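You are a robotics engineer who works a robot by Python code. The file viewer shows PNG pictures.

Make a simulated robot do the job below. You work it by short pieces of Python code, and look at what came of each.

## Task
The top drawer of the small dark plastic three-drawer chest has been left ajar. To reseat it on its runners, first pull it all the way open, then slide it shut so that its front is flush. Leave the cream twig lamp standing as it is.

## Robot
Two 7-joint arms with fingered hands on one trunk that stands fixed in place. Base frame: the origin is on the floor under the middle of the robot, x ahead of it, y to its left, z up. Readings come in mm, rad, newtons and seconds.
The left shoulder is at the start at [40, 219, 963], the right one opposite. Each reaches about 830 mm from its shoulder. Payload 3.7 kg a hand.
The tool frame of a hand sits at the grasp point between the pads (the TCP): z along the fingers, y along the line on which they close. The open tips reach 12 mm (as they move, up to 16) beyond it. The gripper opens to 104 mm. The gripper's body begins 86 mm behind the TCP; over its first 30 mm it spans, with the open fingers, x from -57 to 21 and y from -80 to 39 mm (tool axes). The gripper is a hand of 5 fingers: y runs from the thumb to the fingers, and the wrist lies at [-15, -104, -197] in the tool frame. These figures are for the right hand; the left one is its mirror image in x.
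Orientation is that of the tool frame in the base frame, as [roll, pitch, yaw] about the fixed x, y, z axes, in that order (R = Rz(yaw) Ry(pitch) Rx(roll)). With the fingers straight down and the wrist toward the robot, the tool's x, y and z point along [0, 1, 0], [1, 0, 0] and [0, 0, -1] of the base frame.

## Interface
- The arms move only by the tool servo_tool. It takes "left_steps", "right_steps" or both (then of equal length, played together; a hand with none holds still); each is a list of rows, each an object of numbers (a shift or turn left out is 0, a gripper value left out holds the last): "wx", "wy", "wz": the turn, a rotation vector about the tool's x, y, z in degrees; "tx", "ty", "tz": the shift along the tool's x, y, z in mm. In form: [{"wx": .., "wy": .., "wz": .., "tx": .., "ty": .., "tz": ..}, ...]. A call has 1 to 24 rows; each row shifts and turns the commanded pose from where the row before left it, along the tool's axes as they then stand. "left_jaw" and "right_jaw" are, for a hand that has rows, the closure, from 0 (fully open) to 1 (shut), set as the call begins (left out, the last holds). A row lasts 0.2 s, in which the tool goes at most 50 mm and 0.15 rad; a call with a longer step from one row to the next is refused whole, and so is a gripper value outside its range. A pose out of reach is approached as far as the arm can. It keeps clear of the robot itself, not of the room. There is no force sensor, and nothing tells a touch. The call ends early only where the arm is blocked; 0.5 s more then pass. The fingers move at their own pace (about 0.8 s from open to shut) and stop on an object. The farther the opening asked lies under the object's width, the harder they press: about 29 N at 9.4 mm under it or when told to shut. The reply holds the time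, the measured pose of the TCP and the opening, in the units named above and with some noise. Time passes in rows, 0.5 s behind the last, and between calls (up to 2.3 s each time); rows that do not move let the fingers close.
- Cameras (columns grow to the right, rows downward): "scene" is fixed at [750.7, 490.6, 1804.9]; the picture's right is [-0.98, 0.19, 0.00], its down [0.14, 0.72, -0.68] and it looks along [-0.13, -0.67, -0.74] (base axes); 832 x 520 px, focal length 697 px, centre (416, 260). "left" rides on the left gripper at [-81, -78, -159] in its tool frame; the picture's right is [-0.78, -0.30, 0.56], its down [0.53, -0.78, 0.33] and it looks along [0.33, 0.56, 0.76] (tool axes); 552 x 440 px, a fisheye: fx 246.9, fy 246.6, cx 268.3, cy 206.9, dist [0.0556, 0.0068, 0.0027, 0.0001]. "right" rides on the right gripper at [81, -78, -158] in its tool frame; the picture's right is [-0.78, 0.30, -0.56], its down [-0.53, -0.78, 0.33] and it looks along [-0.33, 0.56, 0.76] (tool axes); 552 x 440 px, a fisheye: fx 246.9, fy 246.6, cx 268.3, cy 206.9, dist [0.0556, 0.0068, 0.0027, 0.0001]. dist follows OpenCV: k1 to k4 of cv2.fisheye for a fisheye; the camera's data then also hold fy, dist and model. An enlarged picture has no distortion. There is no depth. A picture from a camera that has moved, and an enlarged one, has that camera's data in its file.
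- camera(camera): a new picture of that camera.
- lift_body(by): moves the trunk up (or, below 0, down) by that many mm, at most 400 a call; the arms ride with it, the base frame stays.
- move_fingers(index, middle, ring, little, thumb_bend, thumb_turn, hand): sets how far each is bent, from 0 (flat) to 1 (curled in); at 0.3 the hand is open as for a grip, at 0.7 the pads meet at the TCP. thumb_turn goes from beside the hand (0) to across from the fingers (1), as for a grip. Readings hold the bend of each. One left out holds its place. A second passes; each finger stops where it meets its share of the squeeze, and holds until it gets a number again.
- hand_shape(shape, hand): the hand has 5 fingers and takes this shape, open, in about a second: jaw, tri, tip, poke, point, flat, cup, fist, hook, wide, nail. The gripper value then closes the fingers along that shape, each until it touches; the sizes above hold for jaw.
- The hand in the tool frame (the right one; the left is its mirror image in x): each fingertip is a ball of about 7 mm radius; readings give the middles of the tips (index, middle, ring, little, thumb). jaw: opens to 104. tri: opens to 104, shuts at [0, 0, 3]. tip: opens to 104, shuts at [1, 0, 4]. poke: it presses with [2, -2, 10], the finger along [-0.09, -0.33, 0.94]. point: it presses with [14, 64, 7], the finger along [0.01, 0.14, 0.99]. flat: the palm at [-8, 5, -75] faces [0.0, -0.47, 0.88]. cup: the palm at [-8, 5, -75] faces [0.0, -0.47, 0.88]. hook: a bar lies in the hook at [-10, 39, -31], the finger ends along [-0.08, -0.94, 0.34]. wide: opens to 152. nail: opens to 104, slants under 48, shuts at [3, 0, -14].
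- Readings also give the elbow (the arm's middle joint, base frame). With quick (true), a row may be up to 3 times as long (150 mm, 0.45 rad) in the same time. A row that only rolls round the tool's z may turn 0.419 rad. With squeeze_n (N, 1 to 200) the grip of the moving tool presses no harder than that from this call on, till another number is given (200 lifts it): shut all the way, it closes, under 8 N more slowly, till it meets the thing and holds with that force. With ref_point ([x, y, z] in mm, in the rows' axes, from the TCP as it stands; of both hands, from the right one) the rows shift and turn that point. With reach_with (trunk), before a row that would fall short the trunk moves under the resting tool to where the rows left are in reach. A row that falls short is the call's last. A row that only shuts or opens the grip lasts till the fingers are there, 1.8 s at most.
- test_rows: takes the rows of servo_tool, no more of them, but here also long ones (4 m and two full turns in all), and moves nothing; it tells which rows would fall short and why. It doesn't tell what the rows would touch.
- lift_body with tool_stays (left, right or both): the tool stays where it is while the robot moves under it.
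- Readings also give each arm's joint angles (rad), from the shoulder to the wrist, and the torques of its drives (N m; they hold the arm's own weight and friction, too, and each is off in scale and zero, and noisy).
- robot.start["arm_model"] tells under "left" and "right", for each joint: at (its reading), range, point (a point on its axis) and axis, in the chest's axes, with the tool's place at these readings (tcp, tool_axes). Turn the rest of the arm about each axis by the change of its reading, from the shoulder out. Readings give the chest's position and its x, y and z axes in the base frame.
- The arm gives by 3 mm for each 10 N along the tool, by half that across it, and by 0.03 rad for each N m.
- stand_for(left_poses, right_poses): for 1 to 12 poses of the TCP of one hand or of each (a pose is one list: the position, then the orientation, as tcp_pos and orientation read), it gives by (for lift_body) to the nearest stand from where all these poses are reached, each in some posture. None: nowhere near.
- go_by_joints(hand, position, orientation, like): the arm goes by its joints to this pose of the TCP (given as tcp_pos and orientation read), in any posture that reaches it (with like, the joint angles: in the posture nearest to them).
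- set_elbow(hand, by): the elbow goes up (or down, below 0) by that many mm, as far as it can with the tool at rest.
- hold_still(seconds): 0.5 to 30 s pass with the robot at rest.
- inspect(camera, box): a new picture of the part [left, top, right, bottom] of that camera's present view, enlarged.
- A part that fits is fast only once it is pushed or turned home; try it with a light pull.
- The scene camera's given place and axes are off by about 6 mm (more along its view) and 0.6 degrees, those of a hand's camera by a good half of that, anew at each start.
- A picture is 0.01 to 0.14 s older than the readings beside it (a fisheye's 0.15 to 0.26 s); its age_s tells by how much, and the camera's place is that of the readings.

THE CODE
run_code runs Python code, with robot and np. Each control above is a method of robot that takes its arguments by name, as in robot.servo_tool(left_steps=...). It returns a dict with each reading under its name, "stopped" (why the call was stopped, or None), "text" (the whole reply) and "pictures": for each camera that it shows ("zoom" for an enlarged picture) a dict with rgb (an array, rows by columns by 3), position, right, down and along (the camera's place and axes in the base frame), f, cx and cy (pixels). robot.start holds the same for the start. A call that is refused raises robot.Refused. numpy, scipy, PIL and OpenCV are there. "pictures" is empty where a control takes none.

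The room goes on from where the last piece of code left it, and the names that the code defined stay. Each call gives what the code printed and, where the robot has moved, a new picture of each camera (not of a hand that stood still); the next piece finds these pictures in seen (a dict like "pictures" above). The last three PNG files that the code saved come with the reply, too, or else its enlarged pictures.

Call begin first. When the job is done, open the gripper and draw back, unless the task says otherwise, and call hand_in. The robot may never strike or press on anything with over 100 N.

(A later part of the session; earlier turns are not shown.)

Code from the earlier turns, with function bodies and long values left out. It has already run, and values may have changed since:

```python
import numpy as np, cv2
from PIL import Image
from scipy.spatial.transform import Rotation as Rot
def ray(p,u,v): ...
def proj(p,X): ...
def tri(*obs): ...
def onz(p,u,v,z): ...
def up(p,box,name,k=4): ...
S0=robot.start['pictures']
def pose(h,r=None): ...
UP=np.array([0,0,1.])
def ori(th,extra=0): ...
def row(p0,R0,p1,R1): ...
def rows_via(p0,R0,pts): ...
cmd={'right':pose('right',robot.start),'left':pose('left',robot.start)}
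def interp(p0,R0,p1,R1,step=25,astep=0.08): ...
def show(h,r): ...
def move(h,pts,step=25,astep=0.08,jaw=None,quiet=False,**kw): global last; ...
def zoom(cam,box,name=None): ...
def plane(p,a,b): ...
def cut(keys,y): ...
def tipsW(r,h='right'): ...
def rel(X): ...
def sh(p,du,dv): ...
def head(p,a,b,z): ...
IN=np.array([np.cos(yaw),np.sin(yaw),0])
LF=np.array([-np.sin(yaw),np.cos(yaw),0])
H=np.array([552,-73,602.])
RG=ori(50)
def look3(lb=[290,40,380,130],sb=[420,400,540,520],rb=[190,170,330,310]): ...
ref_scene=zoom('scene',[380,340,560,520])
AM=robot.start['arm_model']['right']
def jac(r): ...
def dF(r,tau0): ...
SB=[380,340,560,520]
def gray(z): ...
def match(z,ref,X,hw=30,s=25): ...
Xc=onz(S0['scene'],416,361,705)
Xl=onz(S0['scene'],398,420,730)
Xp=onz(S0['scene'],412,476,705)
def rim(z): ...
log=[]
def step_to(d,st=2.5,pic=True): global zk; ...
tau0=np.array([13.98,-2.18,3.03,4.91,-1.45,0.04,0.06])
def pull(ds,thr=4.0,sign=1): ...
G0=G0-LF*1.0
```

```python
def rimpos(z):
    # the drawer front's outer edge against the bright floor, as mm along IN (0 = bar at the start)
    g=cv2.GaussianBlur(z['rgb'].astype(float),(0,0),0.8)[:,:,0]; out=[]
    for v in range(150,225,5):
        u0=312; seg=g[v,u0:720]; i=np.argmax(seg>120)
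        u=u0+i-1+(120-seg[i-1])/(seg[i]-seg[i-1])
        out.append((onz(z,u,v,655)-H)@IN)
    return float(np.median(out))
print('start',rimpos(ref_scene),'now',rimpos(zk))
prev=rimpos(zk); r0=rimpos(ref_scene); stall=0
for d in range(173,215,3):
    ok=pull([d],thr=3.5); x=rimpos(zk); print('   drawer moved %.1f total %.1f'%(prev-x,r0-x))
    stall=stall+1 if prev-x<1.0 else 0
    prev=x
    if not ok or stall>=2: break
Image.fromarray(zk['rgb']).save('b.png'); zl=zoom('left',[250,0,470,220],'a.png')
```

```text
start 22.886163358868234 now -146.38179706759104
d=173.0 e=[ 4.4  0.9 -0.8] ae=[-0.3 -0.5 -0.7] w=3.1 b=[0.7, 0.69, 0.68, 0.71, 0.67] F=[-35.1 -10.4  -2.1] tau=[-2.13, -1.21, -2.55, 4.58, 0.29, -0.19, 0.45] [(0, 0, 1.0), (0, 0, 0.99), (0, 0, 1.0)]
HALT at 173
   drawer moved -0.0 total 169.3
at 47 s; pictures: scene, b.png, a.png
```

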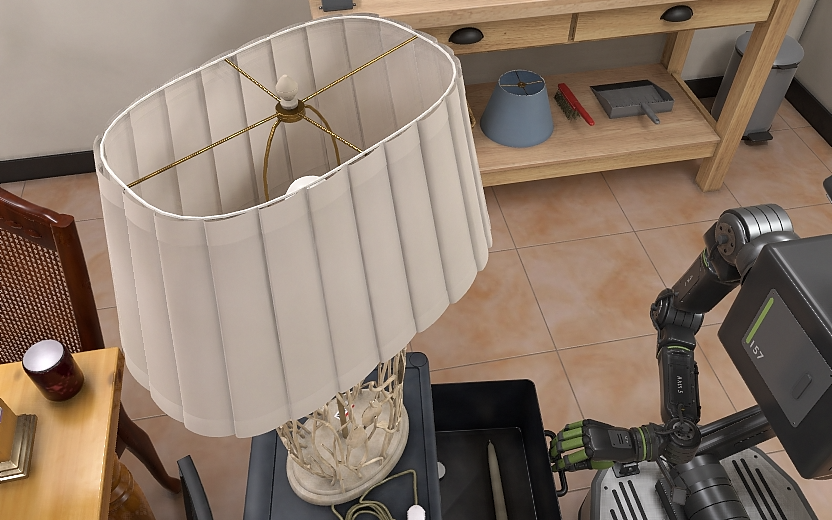

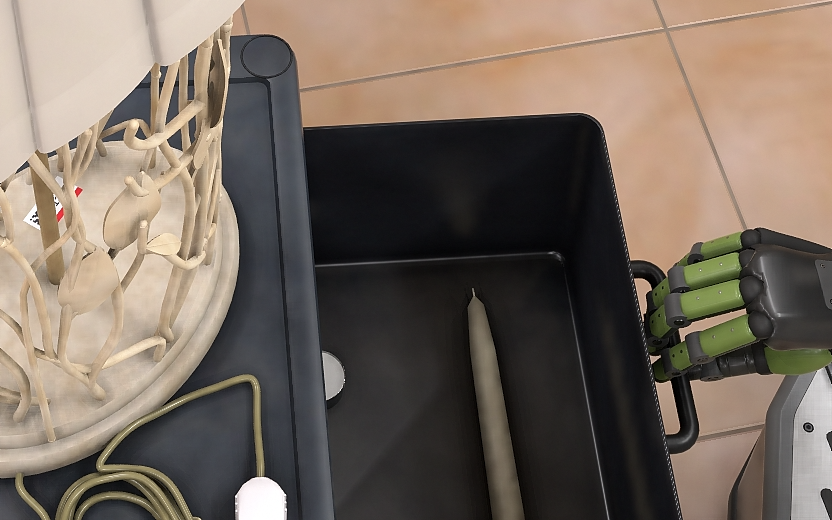

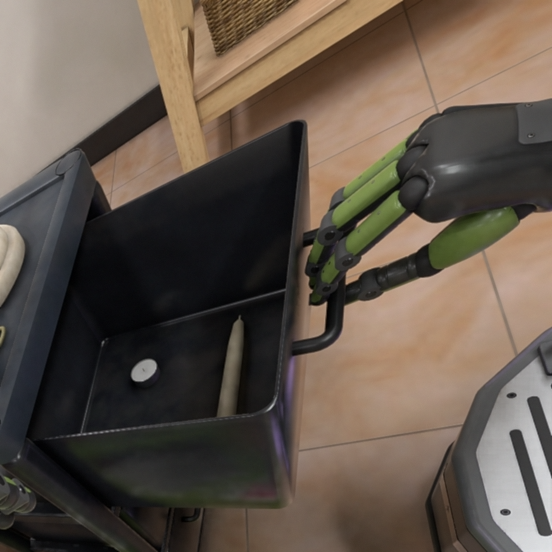

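```python
step_to(175); print('total',r0-rimpos(zk))
step_to(170); print('total',r0-rimpos(zk))
zl=zoom('left',[255,40,405,190],'a.png')
zl2=zoom('left',[400,0,552,170],'b.png')
z=zoom('scene',[560,390,760,520],'c.png')
print('rim corner near',onz(zl,0,0,655))
```

```text
d=175.0 e=[4.8 0.1 0.5] ae=[-0.3 -0.5 -0.7] w=3.0 b=[0.69, 0.68, 0.68, 0.71, 0.68] F=[-36.1  -9.4  -2.8] tau=[-2.83, -1.77, -3.07, 4.35, 0.48, -0.17, 0.48] [(0, 0, 1.0), (0, 0, 0.99), (0, 0, 1.0)]
total 169.2546549128953
d=170.0 e=[0.2 0.1 0.6] ae=[-0.1 -0.6 -0.8] w=3.0 b=[0.69, 0.69, 0.68, 0.71, 0.68] F=[-23.8  -7.   -2.3] tau=[2.18, -2.09, -0.15, 4.48, 0.03, -0.23, 0.46] [(0, 0, 1.0), (0, 0, 0.99), (0, 0, 1.0)]
total 169.26352060801725
rim corner near [ 765.602 -403.83   655.   ]
at 49 s; pictures: scene, a.png, b.png, c.png
```

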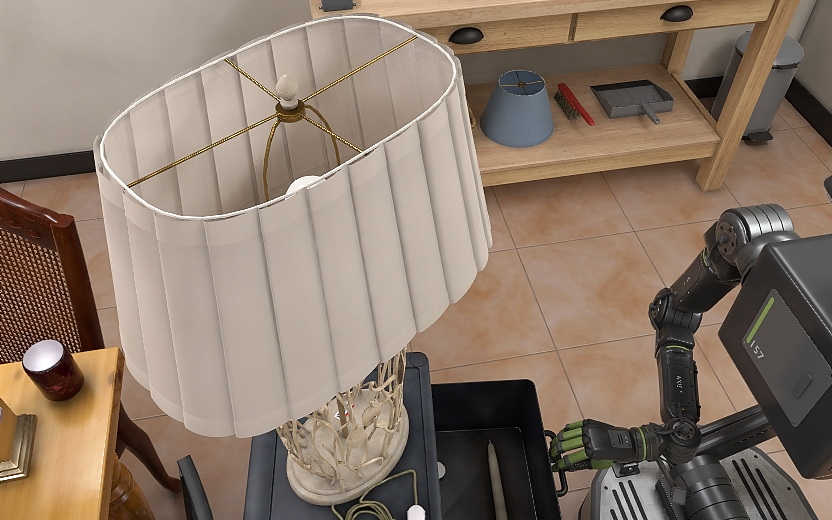

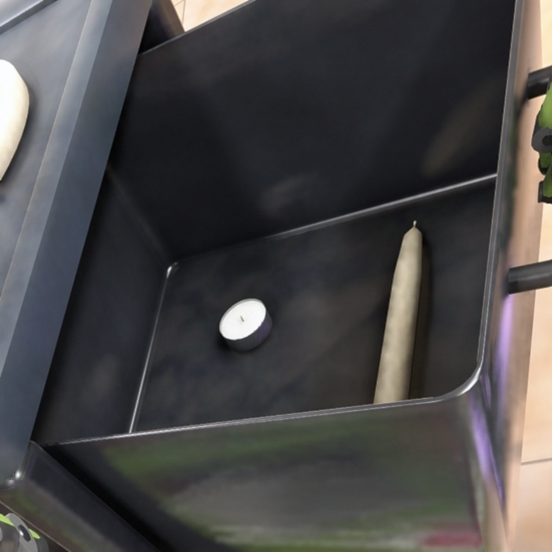

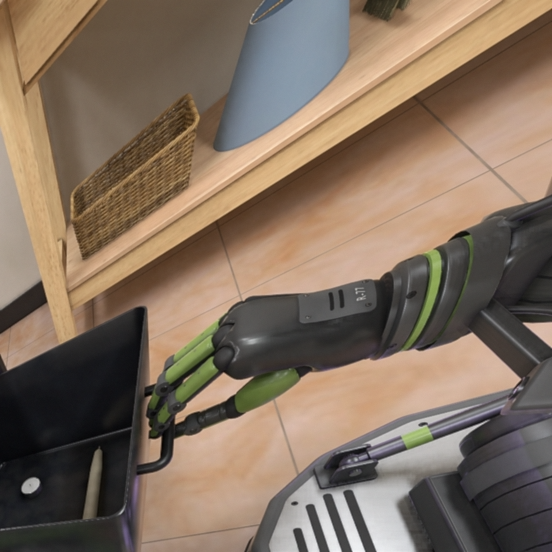

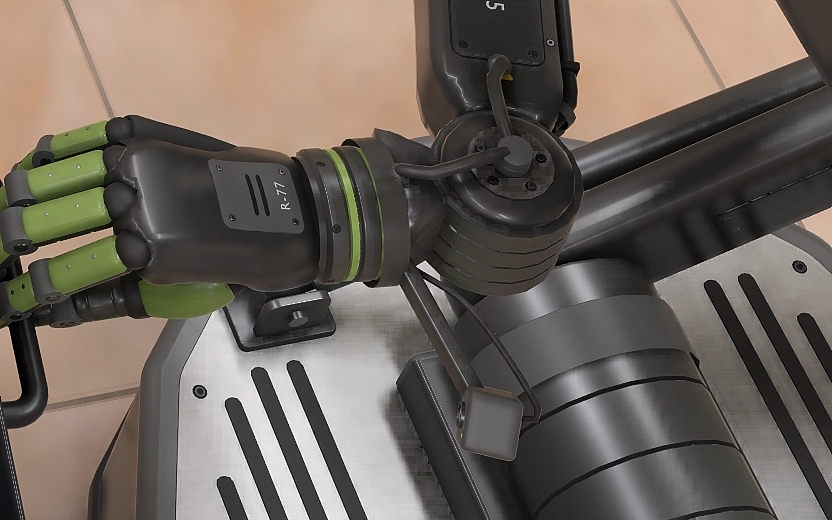

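```python
robot.hold_still(seconds=1.0)
ok=True
for d in (164,150,125,100,75,50,25,5):
    if d==100: G0=G0+LF*0.7
    r,e=step_to(d,st=4); tot=r0-rimpos(zk); print('   drawer at %.1f'%tot)
    if r['stopped'] or abs(e[0])>4 or abs(tot-d)>7 or max(map(abs,match(zk,ref_scene,Xc,28)[:2]))>=2: print('HALT'); break
zl,zs2,zr=look3()
```

```text
d=164.0 e=[-1.6 -0.3  0.6] ae=[-0.1 -0.7 -0.7] w=2.7 b=[0.7, 0.69, 0.68, 0.71, 0.68] F=[-16.9  -5.8  -4.2] tau=[4.09, -1.7, 1.51, 3.88, 0.28, 0.09, 0.48] [(0, 0, 1.0), (0, 0, 0.99), (0, 0, 1.0)]
   drawer at 166.0
d=150.0 e=[-1.7 -0.  -1.5] ae=[ 0.  -0.6 -0.7] w=2.6 b=[0.7, 0.69, 0.68, 0.71, 0.68] F=[-16.3  -5.7  -4.7] tau=[4.17, -1.63, 1.56, 3.65, 0.35, -0.03, 0.42] [(0, 0, 1.0), (0, 0, 0.99), (0, 0, 1.0)]
   drawer at 152.9
d=125.0 e=[-0.9  0.1 -0.6] ae=[-0.2 -0.6 -0.7] w=2.6 b=[0.7, 0.69, 0.68, 0.71, 0.68] F=[-14.2  -5.   -4. ] tau=[5.49, -1.61, 1.7, 3.93, 0.19, 0.05, 0.48] [(0, 0, 1.0), (0, 0, 1.0), (0, 0, 1.0)]
   drawer at 127.3
d=100.0 e=[-1.5 -1.1 -1.3] ae=[ 0.  -0.7 -0.6] w=3.5 b=[0.7, 0.69, 0.68, 0.72, 0.68] F=[-14.2  -4.9  -2.1] tau=[6.52, -1.47, 1.67, 4.74, -0.25, 0.39, 0.49] [(0, 0, 1.0), (0, 0, 1.0), (0, 0, 1.0)]
   drawer at 102.2
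d= 75.0 e=[-1.3 -0.9 -0.1] ae=[ 0.  -0.5 -0.5] w=3.3 b=[0.7, 0.69, 0.68, 0.72, 0.68] F=[-8.5 -2.6 -3.6] tau=[8.25, -1.89, 2.28, 4.06, -0.05, 0.2, 0.39] [(0, 0, 1.0), (0, 0, 1.0), (0, 0, 1.0)]
   drawer at 78.0
d= 50.0 e=[-2.3  0.6 -0.5] ae=[ 0.  -0.4 -0.5] w=3.3 b=[0.7, 0.7, 0.68, 0.72, 0.68] F=[-7.2 -3.1 -3. ] tau=[9.08, -1.44, 2.68, 4.21, -0.08, 0.11, 0.42] [(0, 0, 1.0), (0, 0, 1.0), (0, 0, 1.0)]
   drawer at 53.5
d= 25.0 e=[-2.5  0.8 -0.9] ae=[ 0.  -0.4 -0.5] w=3.3 b=[0.7, 0.7, 0.68, 0.72, 0.68] F=[-2.7 -1.2 -3.7] tau=[10.53, -1.83, 3.17, 3.8, -0.09, 0.06, 0.43] [(0, 0, 1.0), (0, 0, 1.0), (0, 0, 1.0)]
   drawer at 28.8
d=  5.0 e=[-1.2 -0.5  0.4] ae=[ 0.  -0.4 -0.5] w=3.3 b=[0.7, 0.7, 0.68, 0.72, 0.68] F=[-1.6 -0.7 -3.2] tau=[11.35, -1.85, 3.02, 4.0, -0.13, 0.07, 0.35] [(0, 0, 1.0), (0, 0, 1.0), (0, 0, 1.0)]
   drawer at 8.1
at 62 s; pictures: scene, right, a.png, b.png, c.png
```

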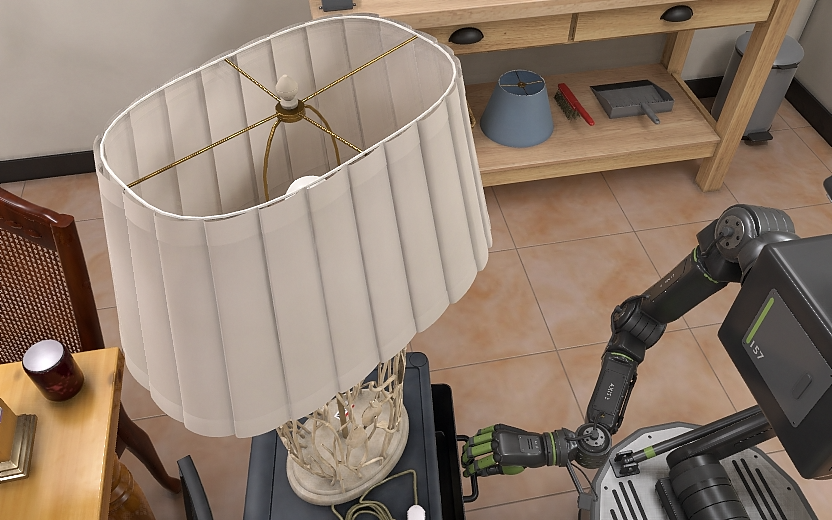

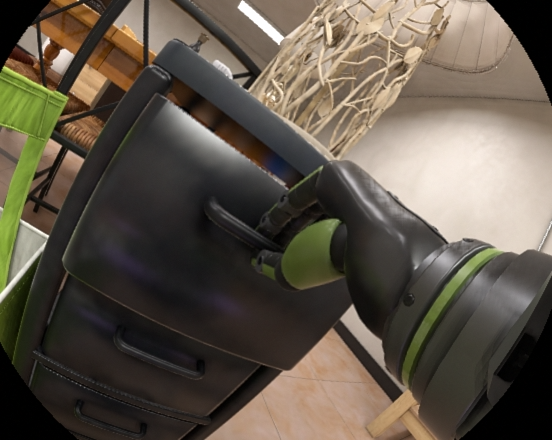

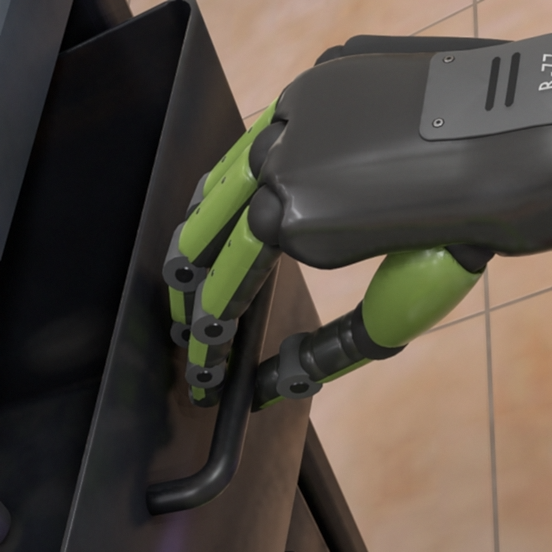

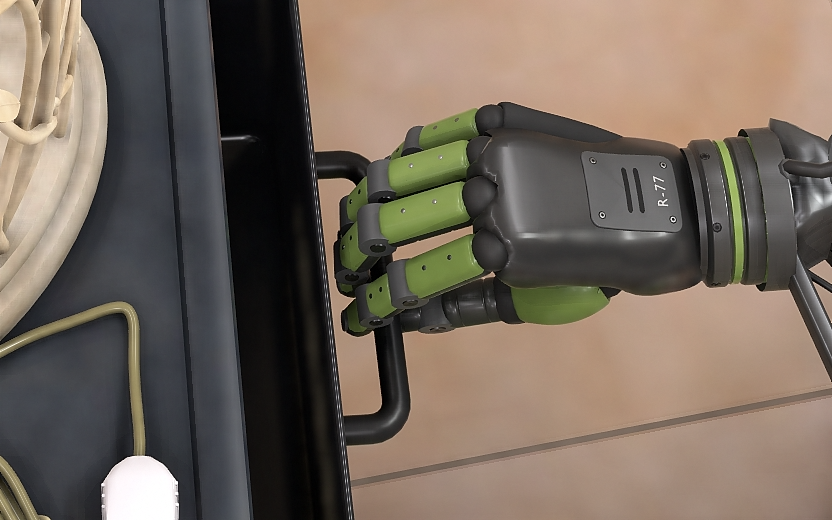

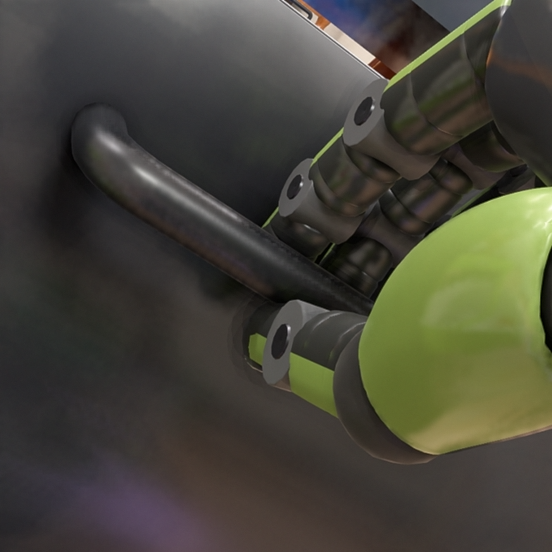

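```python
def barpos(z):
    # outer edge of the handle's bar near its left end, mm along IN
    g=cv2.GaussianBlur(z['rgb'].astype(float),(0,0),0.8)[:,:,0]; out=[]
    for v in range(425,452,3):
        u1=470; seg=g[v,u1:300:-1]; i=np.argmax(seg<100)
        u=u1-(i-1+(seg[i-1]-100)/(seg[i-1]-seg[i]))
        out.append((onz(z,u,v,602)-H)@IN)
    return float(np.median(out))
b0=barpos(ref_scene); prev=barpos(zk); print(b0,prev-b0)
Fp=dF(log[-1][1],tau0)
for d in [-5,-15,-23]+list(range(-27,-62,-3)):
    r,e=step_to(d); x=barpos(zk); F=dF(r,tau0); print('   moved %.1f, in by %.1f'%(x-prev,x-b0))
    if r['stopped'] or e[0]<-5 or F[0]-Fp[0]>4.5 or x-prev<0.8 or max(map(abs,match(zk,ref_scene,Xc,28)[:2]))>=2: print('HALT'); break
    prev=x; Fp=F
zl,zs2,zr=look3(lb=[250,30,380,200])
```

```text
-11.924389374695933 -8.15323467165854
d= -5.0 e=[-2.5  0.6 -1.1] ae=[-0.1 -0.6 -0.6] w=3.6 b=[0.7, 0.7, 0.68, 0.72, 0.68] F=[ 0.9  0.9 -4. ] tau=[11.96, -2.31, 2.98, 3.76, -0.15, 0.2, 0.47] [(0, 0, 1.0), (0, 0, 1.0), (0, 0, 1.0)]
   moved 9.0, in by 0.9
d=-15.0 e=[-1.9  0.3  0.4] ae=[-0.1 -0.6 -0.6] w=3.7 b=[0.7, 0.7, 0.68, 0.72, 0.68] F=[ 1.8  0.4 -3.7] tau=[12.45, -1.8, 3.31, 3.74, -0.14, 0.11, 0.41] [(0, 0, 1.0), (0, 0, 1.0), (0, 0, 1.0)]
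   moved 11.0, in by 11.9
d=-23.0 e=[-1.8  1.9 -0.5] ae=[-0.1 -0.6 -0.6] w=3.7 b=[0.7, 0.7, 0.68, 0.72, 0.68] F=[ 1.4  0.1 -3.4] tau=[12.53, -1.73, 3.27, 3.91, -0.08, 0.06, 0.4] [(0, 0, 1.0), (0, 0, 1.0), (0, 0, 1.0)]
   moved 7.6, in by 19.5
d=-27.0 e=[-3.3  0.2 -0.8] ae=[-0.1 -0.6 -0.7] w=3.7 b=[0.7, 0.7, 0.68, 0.72, 0.68] F=[ 1.8  0.5 -3.7] tau=[12.53, -1.82, 3.21, 3.86, 0.11, 0.05, 0.4] [(0, 0, 1.0), (0, 0, 1.0), (0, 0, 1.0)]
   moved 3.9, in by 23.4
d=-30.0 e=[-1.7  0.8  0.1] ae=[ 0.  -0.6 -0.6] w=3.7 b=[0.7, 0.7, 0.68, 0.72, 0.68] F=[ 4.1  1.2 -3.1] tau=[13.72, -2.01, 3.52, 3.88, -0.39, 0.03, 0.43] [(0, 0, 1.0), (0, 0, 1.0), (0, 0, 1.0)]
   moved 2.9, in by 26.3
d=-33.0 e=[-1.1  0.3 -0.5] ae=[-0.2 -0.6 -0.6] w=3.7 b=[0.7, 0.7, 0.68, 0.72, 0.67] F=[ 3.   0.5 -3.3] tau=[13.16, -1.7, 3.43, 3.84, -0.15, 0.01, 0.39] [(0, 0, 1.0), (0, 0, 1.0), (0, 0, 1.0)]
   moved 3.2, in by 29.5
d=-36.0 e=[-1.6 -0.4 -0.2] ae=[ 0.  -0.5 -0.6] w=3.7 b=[0.7, 0.7, 0.69, 0.72, 0.67] F=[ 5.7  0.9 -1.5] tau=[15.22, -1.8, 4.15, 4.32, -0.7, -0.05, 0.39] [(0, 0, 1.0), (0, 0, 1.0), (0, 0, 1.0)]
   moved 3.1, in by 32.6
d=-39.0 e=[-2.6  1.2  0.4] ae=[ 0.1 -0.5 -0.5] w=3.6 b=[0.7, 0.69, 0.68, 0.72, 0.67] F=[ 5.7  0.5 -0.9] tau=[15.52, -1.62, 4.34, 4.4, -0.89, -0.16, 0.36] [(0, 0, 1.0), (0, 0, 1.0), (0, 0, 1.0)]
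   moved 3.4, in by 36.0
d=-42.0 e=[-0.9  0.4 -0.1] ae=[ 0.1 -0.5 -0.4] w=3.6 b=[0.7, 0.69, 0.68, 0.72, 0.67] F=[ 6.7  0.8 -0.7] tau=[16.12, -1.66, 4.4, 4.46, -1.06, -0.14, 0.38] [(0, 0, 1.0), (0, 0, 1.0), (0, 0, 1.0)]
   moved 2.7, in by 38.7
d=-45.0 e=[-3.5  0.8  0.6] ae=[ 0.1 -0.6 -0.4] w=3.4 b=[0.7, 0.7, 0.69, 0.72, 0.67] F=[10.2  1.5 -1. ] tau=[17.22, -1.54, 4.98, 4.25, -1.06, -0.11, 0.38] [(0, 0, 1.0), (0, 0, 1.0), (0, 0, 1.0)]
   moved 1.3, in by 40.0
d=-48.0 e=[-5.3 -0.4  0.8] ae=[ 0.1 -0.6 -0.5] w=3.2 b=[0.71, 0.7, 0.7, 0.72, 0.67] F=[19.8  2.8 -1. ] tau=[20.77, -0.85, 6.95, 3.92, -1.18, 0.01, 0.47] [(0, 0, 1.0), (0, 0, 1.0), (0, 0, 1.0)]
   moved 0.0, in by 40.0
HALT
at 71 s; pictures: scene, right, a.png, b.png, c.png
```

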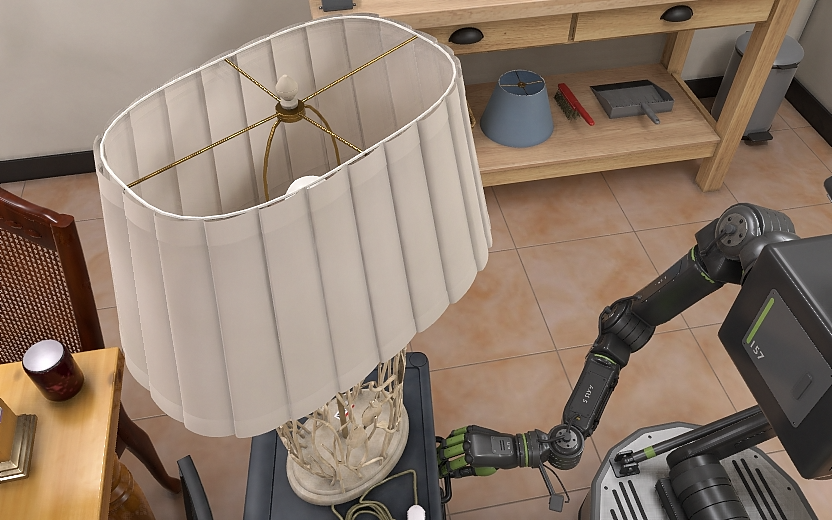

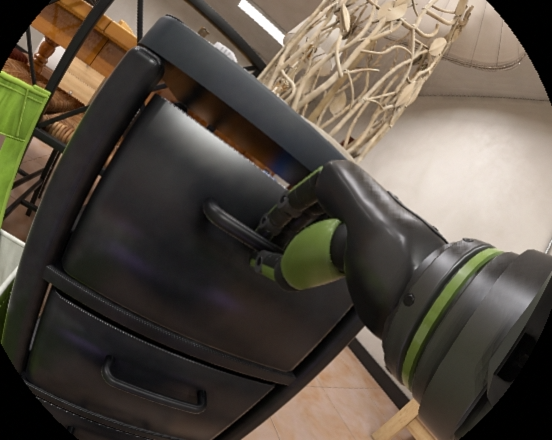

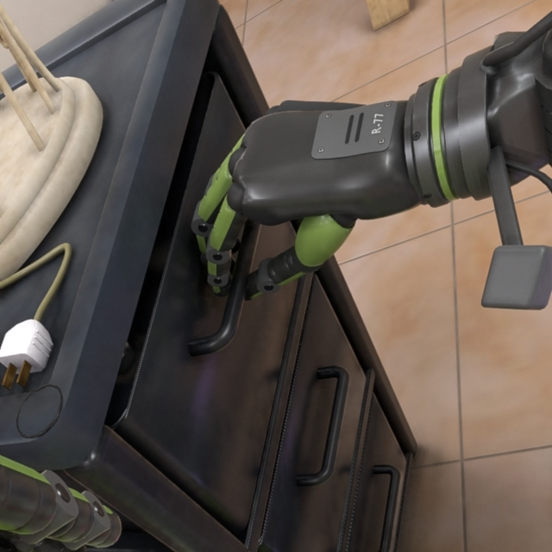

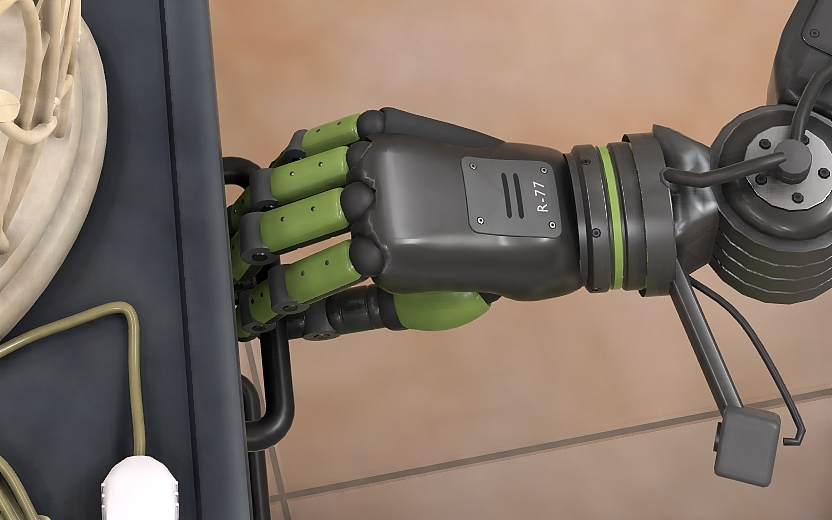

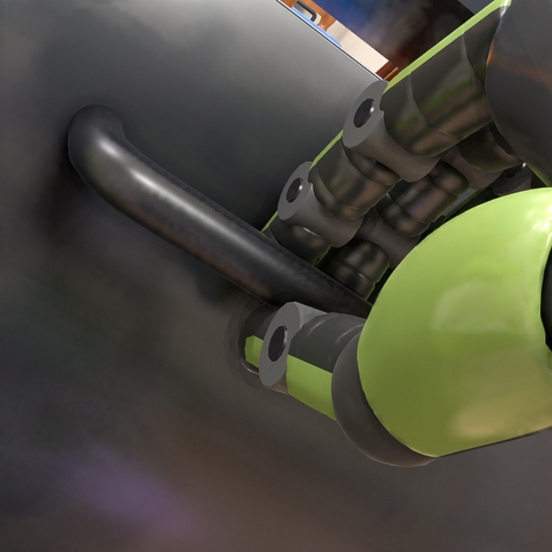

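```python
step_to(-44)
r=move('right',[(G0+IN*41.5+UP*0.5,RG)],jaw=0.8)
r=robot.servo_tool(right_steps=[{'tx':0}]*3); last=r; show('right',r); print(r['right_fingertips'],dF(r,tau0))
zk=zoom('scene',SB); print('in by',barpos(zk)-b0)
zr=zoom('right',[190,170,330,310],'c.png')
if r['right_width']>16:
    P=G0+IN*41.5+UP*0.5
    r=move('right',[(P-RG[:,2]*12+UP*1.5,RG)],step=3)
    zk=zoom('scene',SB); print('in by',barpos(zk)-b0)
    r=move('right',[(P-RG[:,2]*35+UP*2,RG)],step=5)
    zk=zoom('scene',SB,'b.png'); print('in by',barpos(zk)-b0)
zl=zoom('left',[250,30,380,200],'a.png')
```

```text
d=-44.0 e=[-1.7 -0.5  0.7] ae=[ 0.1 -0.4 -0.5] w=3.2 b=[0.7, 0.7, 0.69, 0.72, 0.67] F=[ 7.1  0.4 -0.3] tau=[16.54, -1.17, 4.48, 4.53, -1.13, -0.09, 0.44] [(0, 0, 1.0), (0, 0, 1.0), (0, 0, 1.0)]
right t 72.3 p [598.7 -70.3 598. ] err(in,lf,up) [ 1.088  0.393 -0.572] aerr [-0.053  0.018 -0.165] w 9.5 stop None
right t 73.1 p [595.3 -70.2 596.2] err(in,lf,up) [-2.294  0.025 -2.372] aerr [ 0.061 -0.121  0.027] w 20.8 stop None
[[5.8, 18.6, 4.5], [-11.1, 17.4, 3.9], [-27.4, 18.4, -0.2], [-42.9, 19.0, -12.5], [0.2, -18.6, 2.7]] [ 3.204  0.894 -0.144]
in by 40.0003386534791
right t 74.4 p [586.5 -68.8 607.8] err(in,lf,up) [-2.01   0.202  0.015] aerr [ 0.061 -0.121  0.027] w 20.8 stop None
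in by 39.994016555914605
right t 75.7 p [570.3 -66.7 622. ] err(in,lf,up) [-0.726  0.055 -1.069] aerr [ 0.061 -0.121  0.027] w 20.8 stop None
in by 39.981590502808444
at 76 s; pictures: scene, right, c.png, b.png, a.png
```

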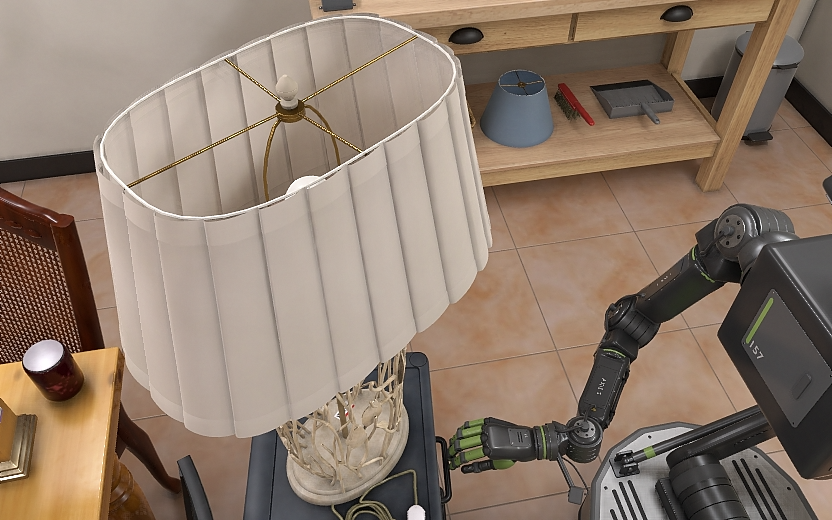

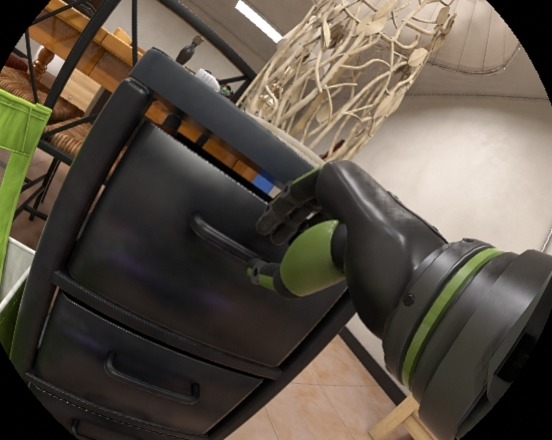

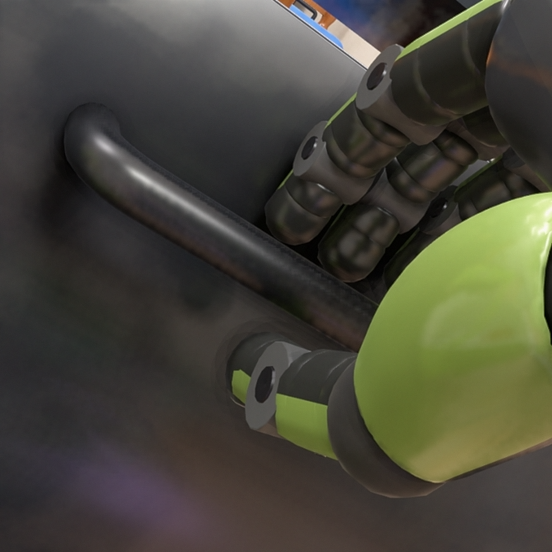

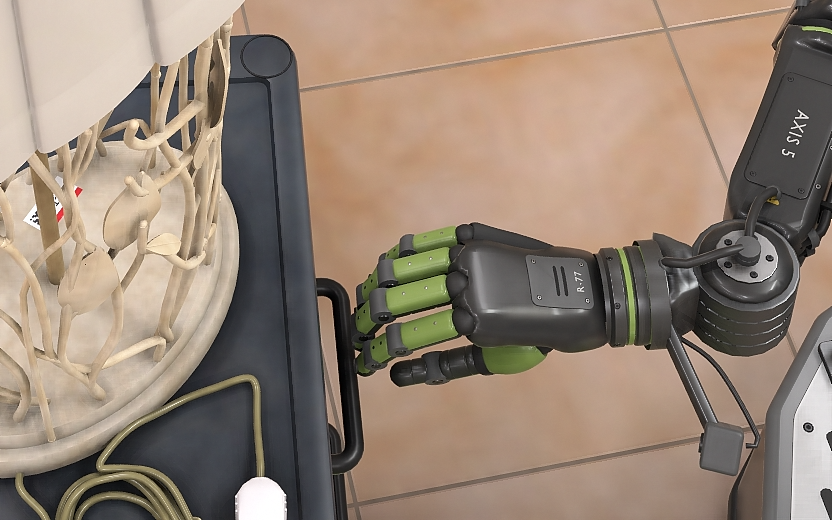

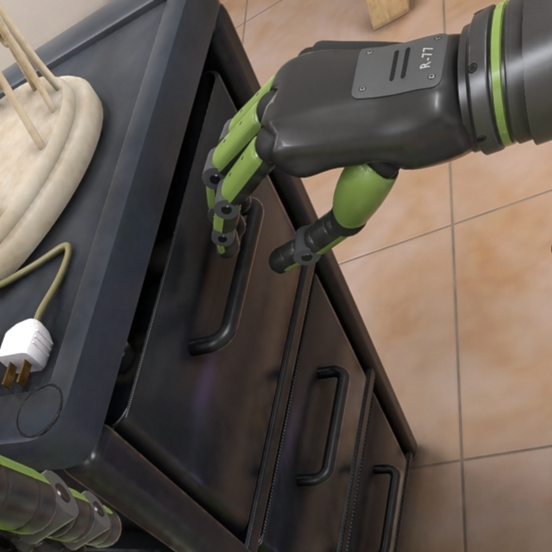

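```python
r=move('right',[([490,-70,645],RG)],step=15)
r=move('right',[([460,-200,640],ori(45))],jaw=0.0)
r=robot.hold_still(seconds=2); last=r; print(r['right_width'],r['left_width'])
zk=zoom('scene',SB); print('in by',barpos(zk)-b0,[match(zk,ref_scene,X,28) for X in (Xc,Xl,Xp)])
now=robot.camera(camera='scene')['pictures']['scene']
print('finial',match(now,S0['scene'],onz(S0['scene'],288,100,1400),25))
zl=zoom('left',[255,40,395,230],'a.png')
zr=zoom('right',[0,60,260,400],'b.png')
zs3=zoom('scene',[400,420,500,520],'c.png')
```

```text
right t 77.7 p [489.5 -69.7 644.6] err(in,lf,up) [-0.536  0.228 -0.4  ] aerr [ 0.061 -0.121  0.027] w 20.8 stop None
right t 79.4 p [ 459.6 -200.3  640.5] err(in,lf,up) [-0.355 -0.352  0.5  ] aerr [-0.183  0.206 -0.125] w 96.3 stop None
96.3 103.6
in by 40.021326806305424 [(0, 0, 1.0), (0, 0, 1.0), (0, 0, 1.0)]
finial (0, 0, 1.0)
at 83 s; pictures: scene, right, a.png, b.png, c.png
```

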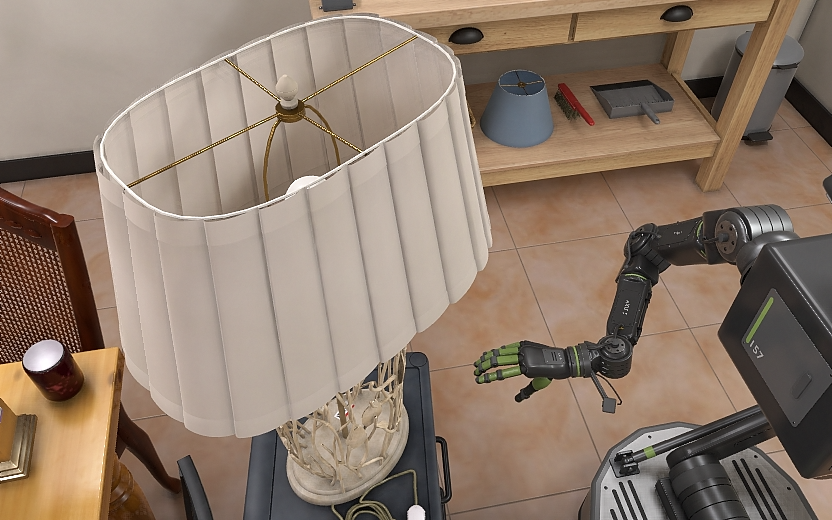

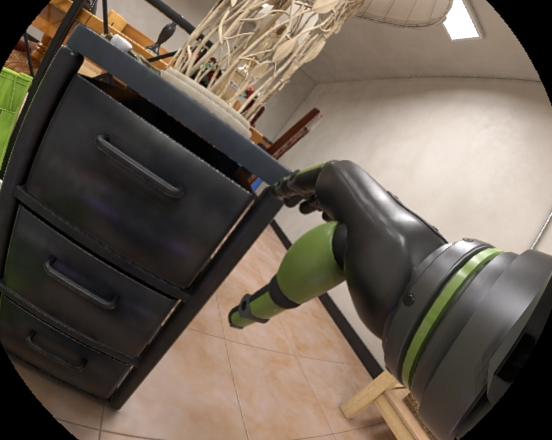

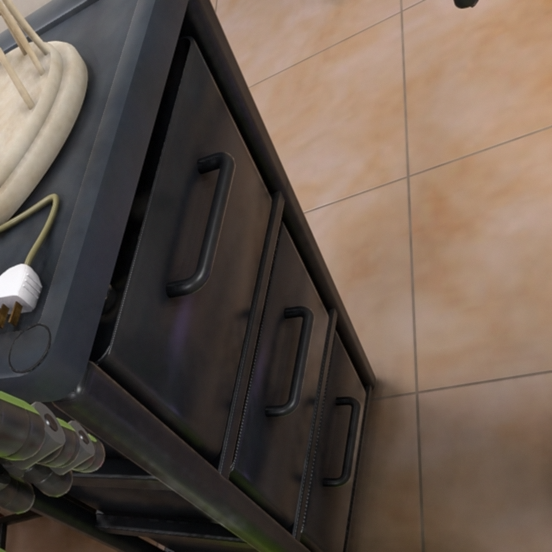

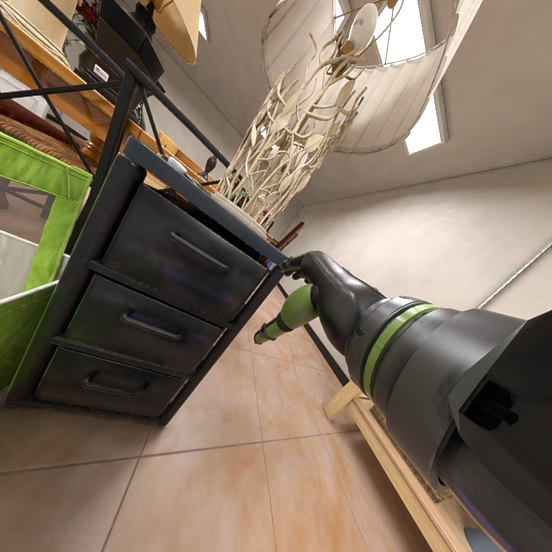

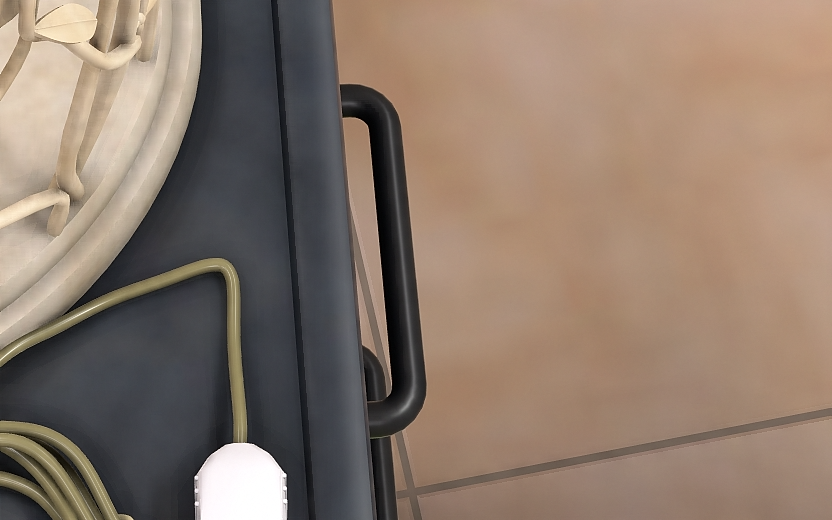

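```python
pr=seen['right']
print('top',rel(tri((zl,180,289),(zr,175,235))[0]),'mid',rel(tri((zl,273,411),(zr,128,315))[0]),'low',rel(tri((zl,329,482),(zr,90,381))[0]))
zm=tri((zl,273,411),(zr,128,315))[0][2]-tri((zl,180,289),(zr,175,235))[0][2]+602
print('mid z',zm)
print('scene outer edges: top',rel(onz(zs3,422,340,602)),'mid',rel(onz(zs3,395,490,zm)))
print('left bar middles: top',rel(onz(zl,216,220,602)),'mid',rel(onz(zl,300,362,zm)))
```

```text
top [[59.218 59.138 -2.916]] mid [[  61.105   59.496 -220.229]] low [[  61.521   57.96  -443.231]]
mid z 384.6867293390344
scene outer edges: top [[27.837 35.144 -0.   ]] mid [[  27.371   -2.363 -217.313]]
left bar middles: top [[36.745  6.105  0.   ]] mid [[  38.366    6.206 -217.313]]
at 83 s; pictures: none, as the robot has not moved
```

Request:
hand_in()

```text
Handed in.
```

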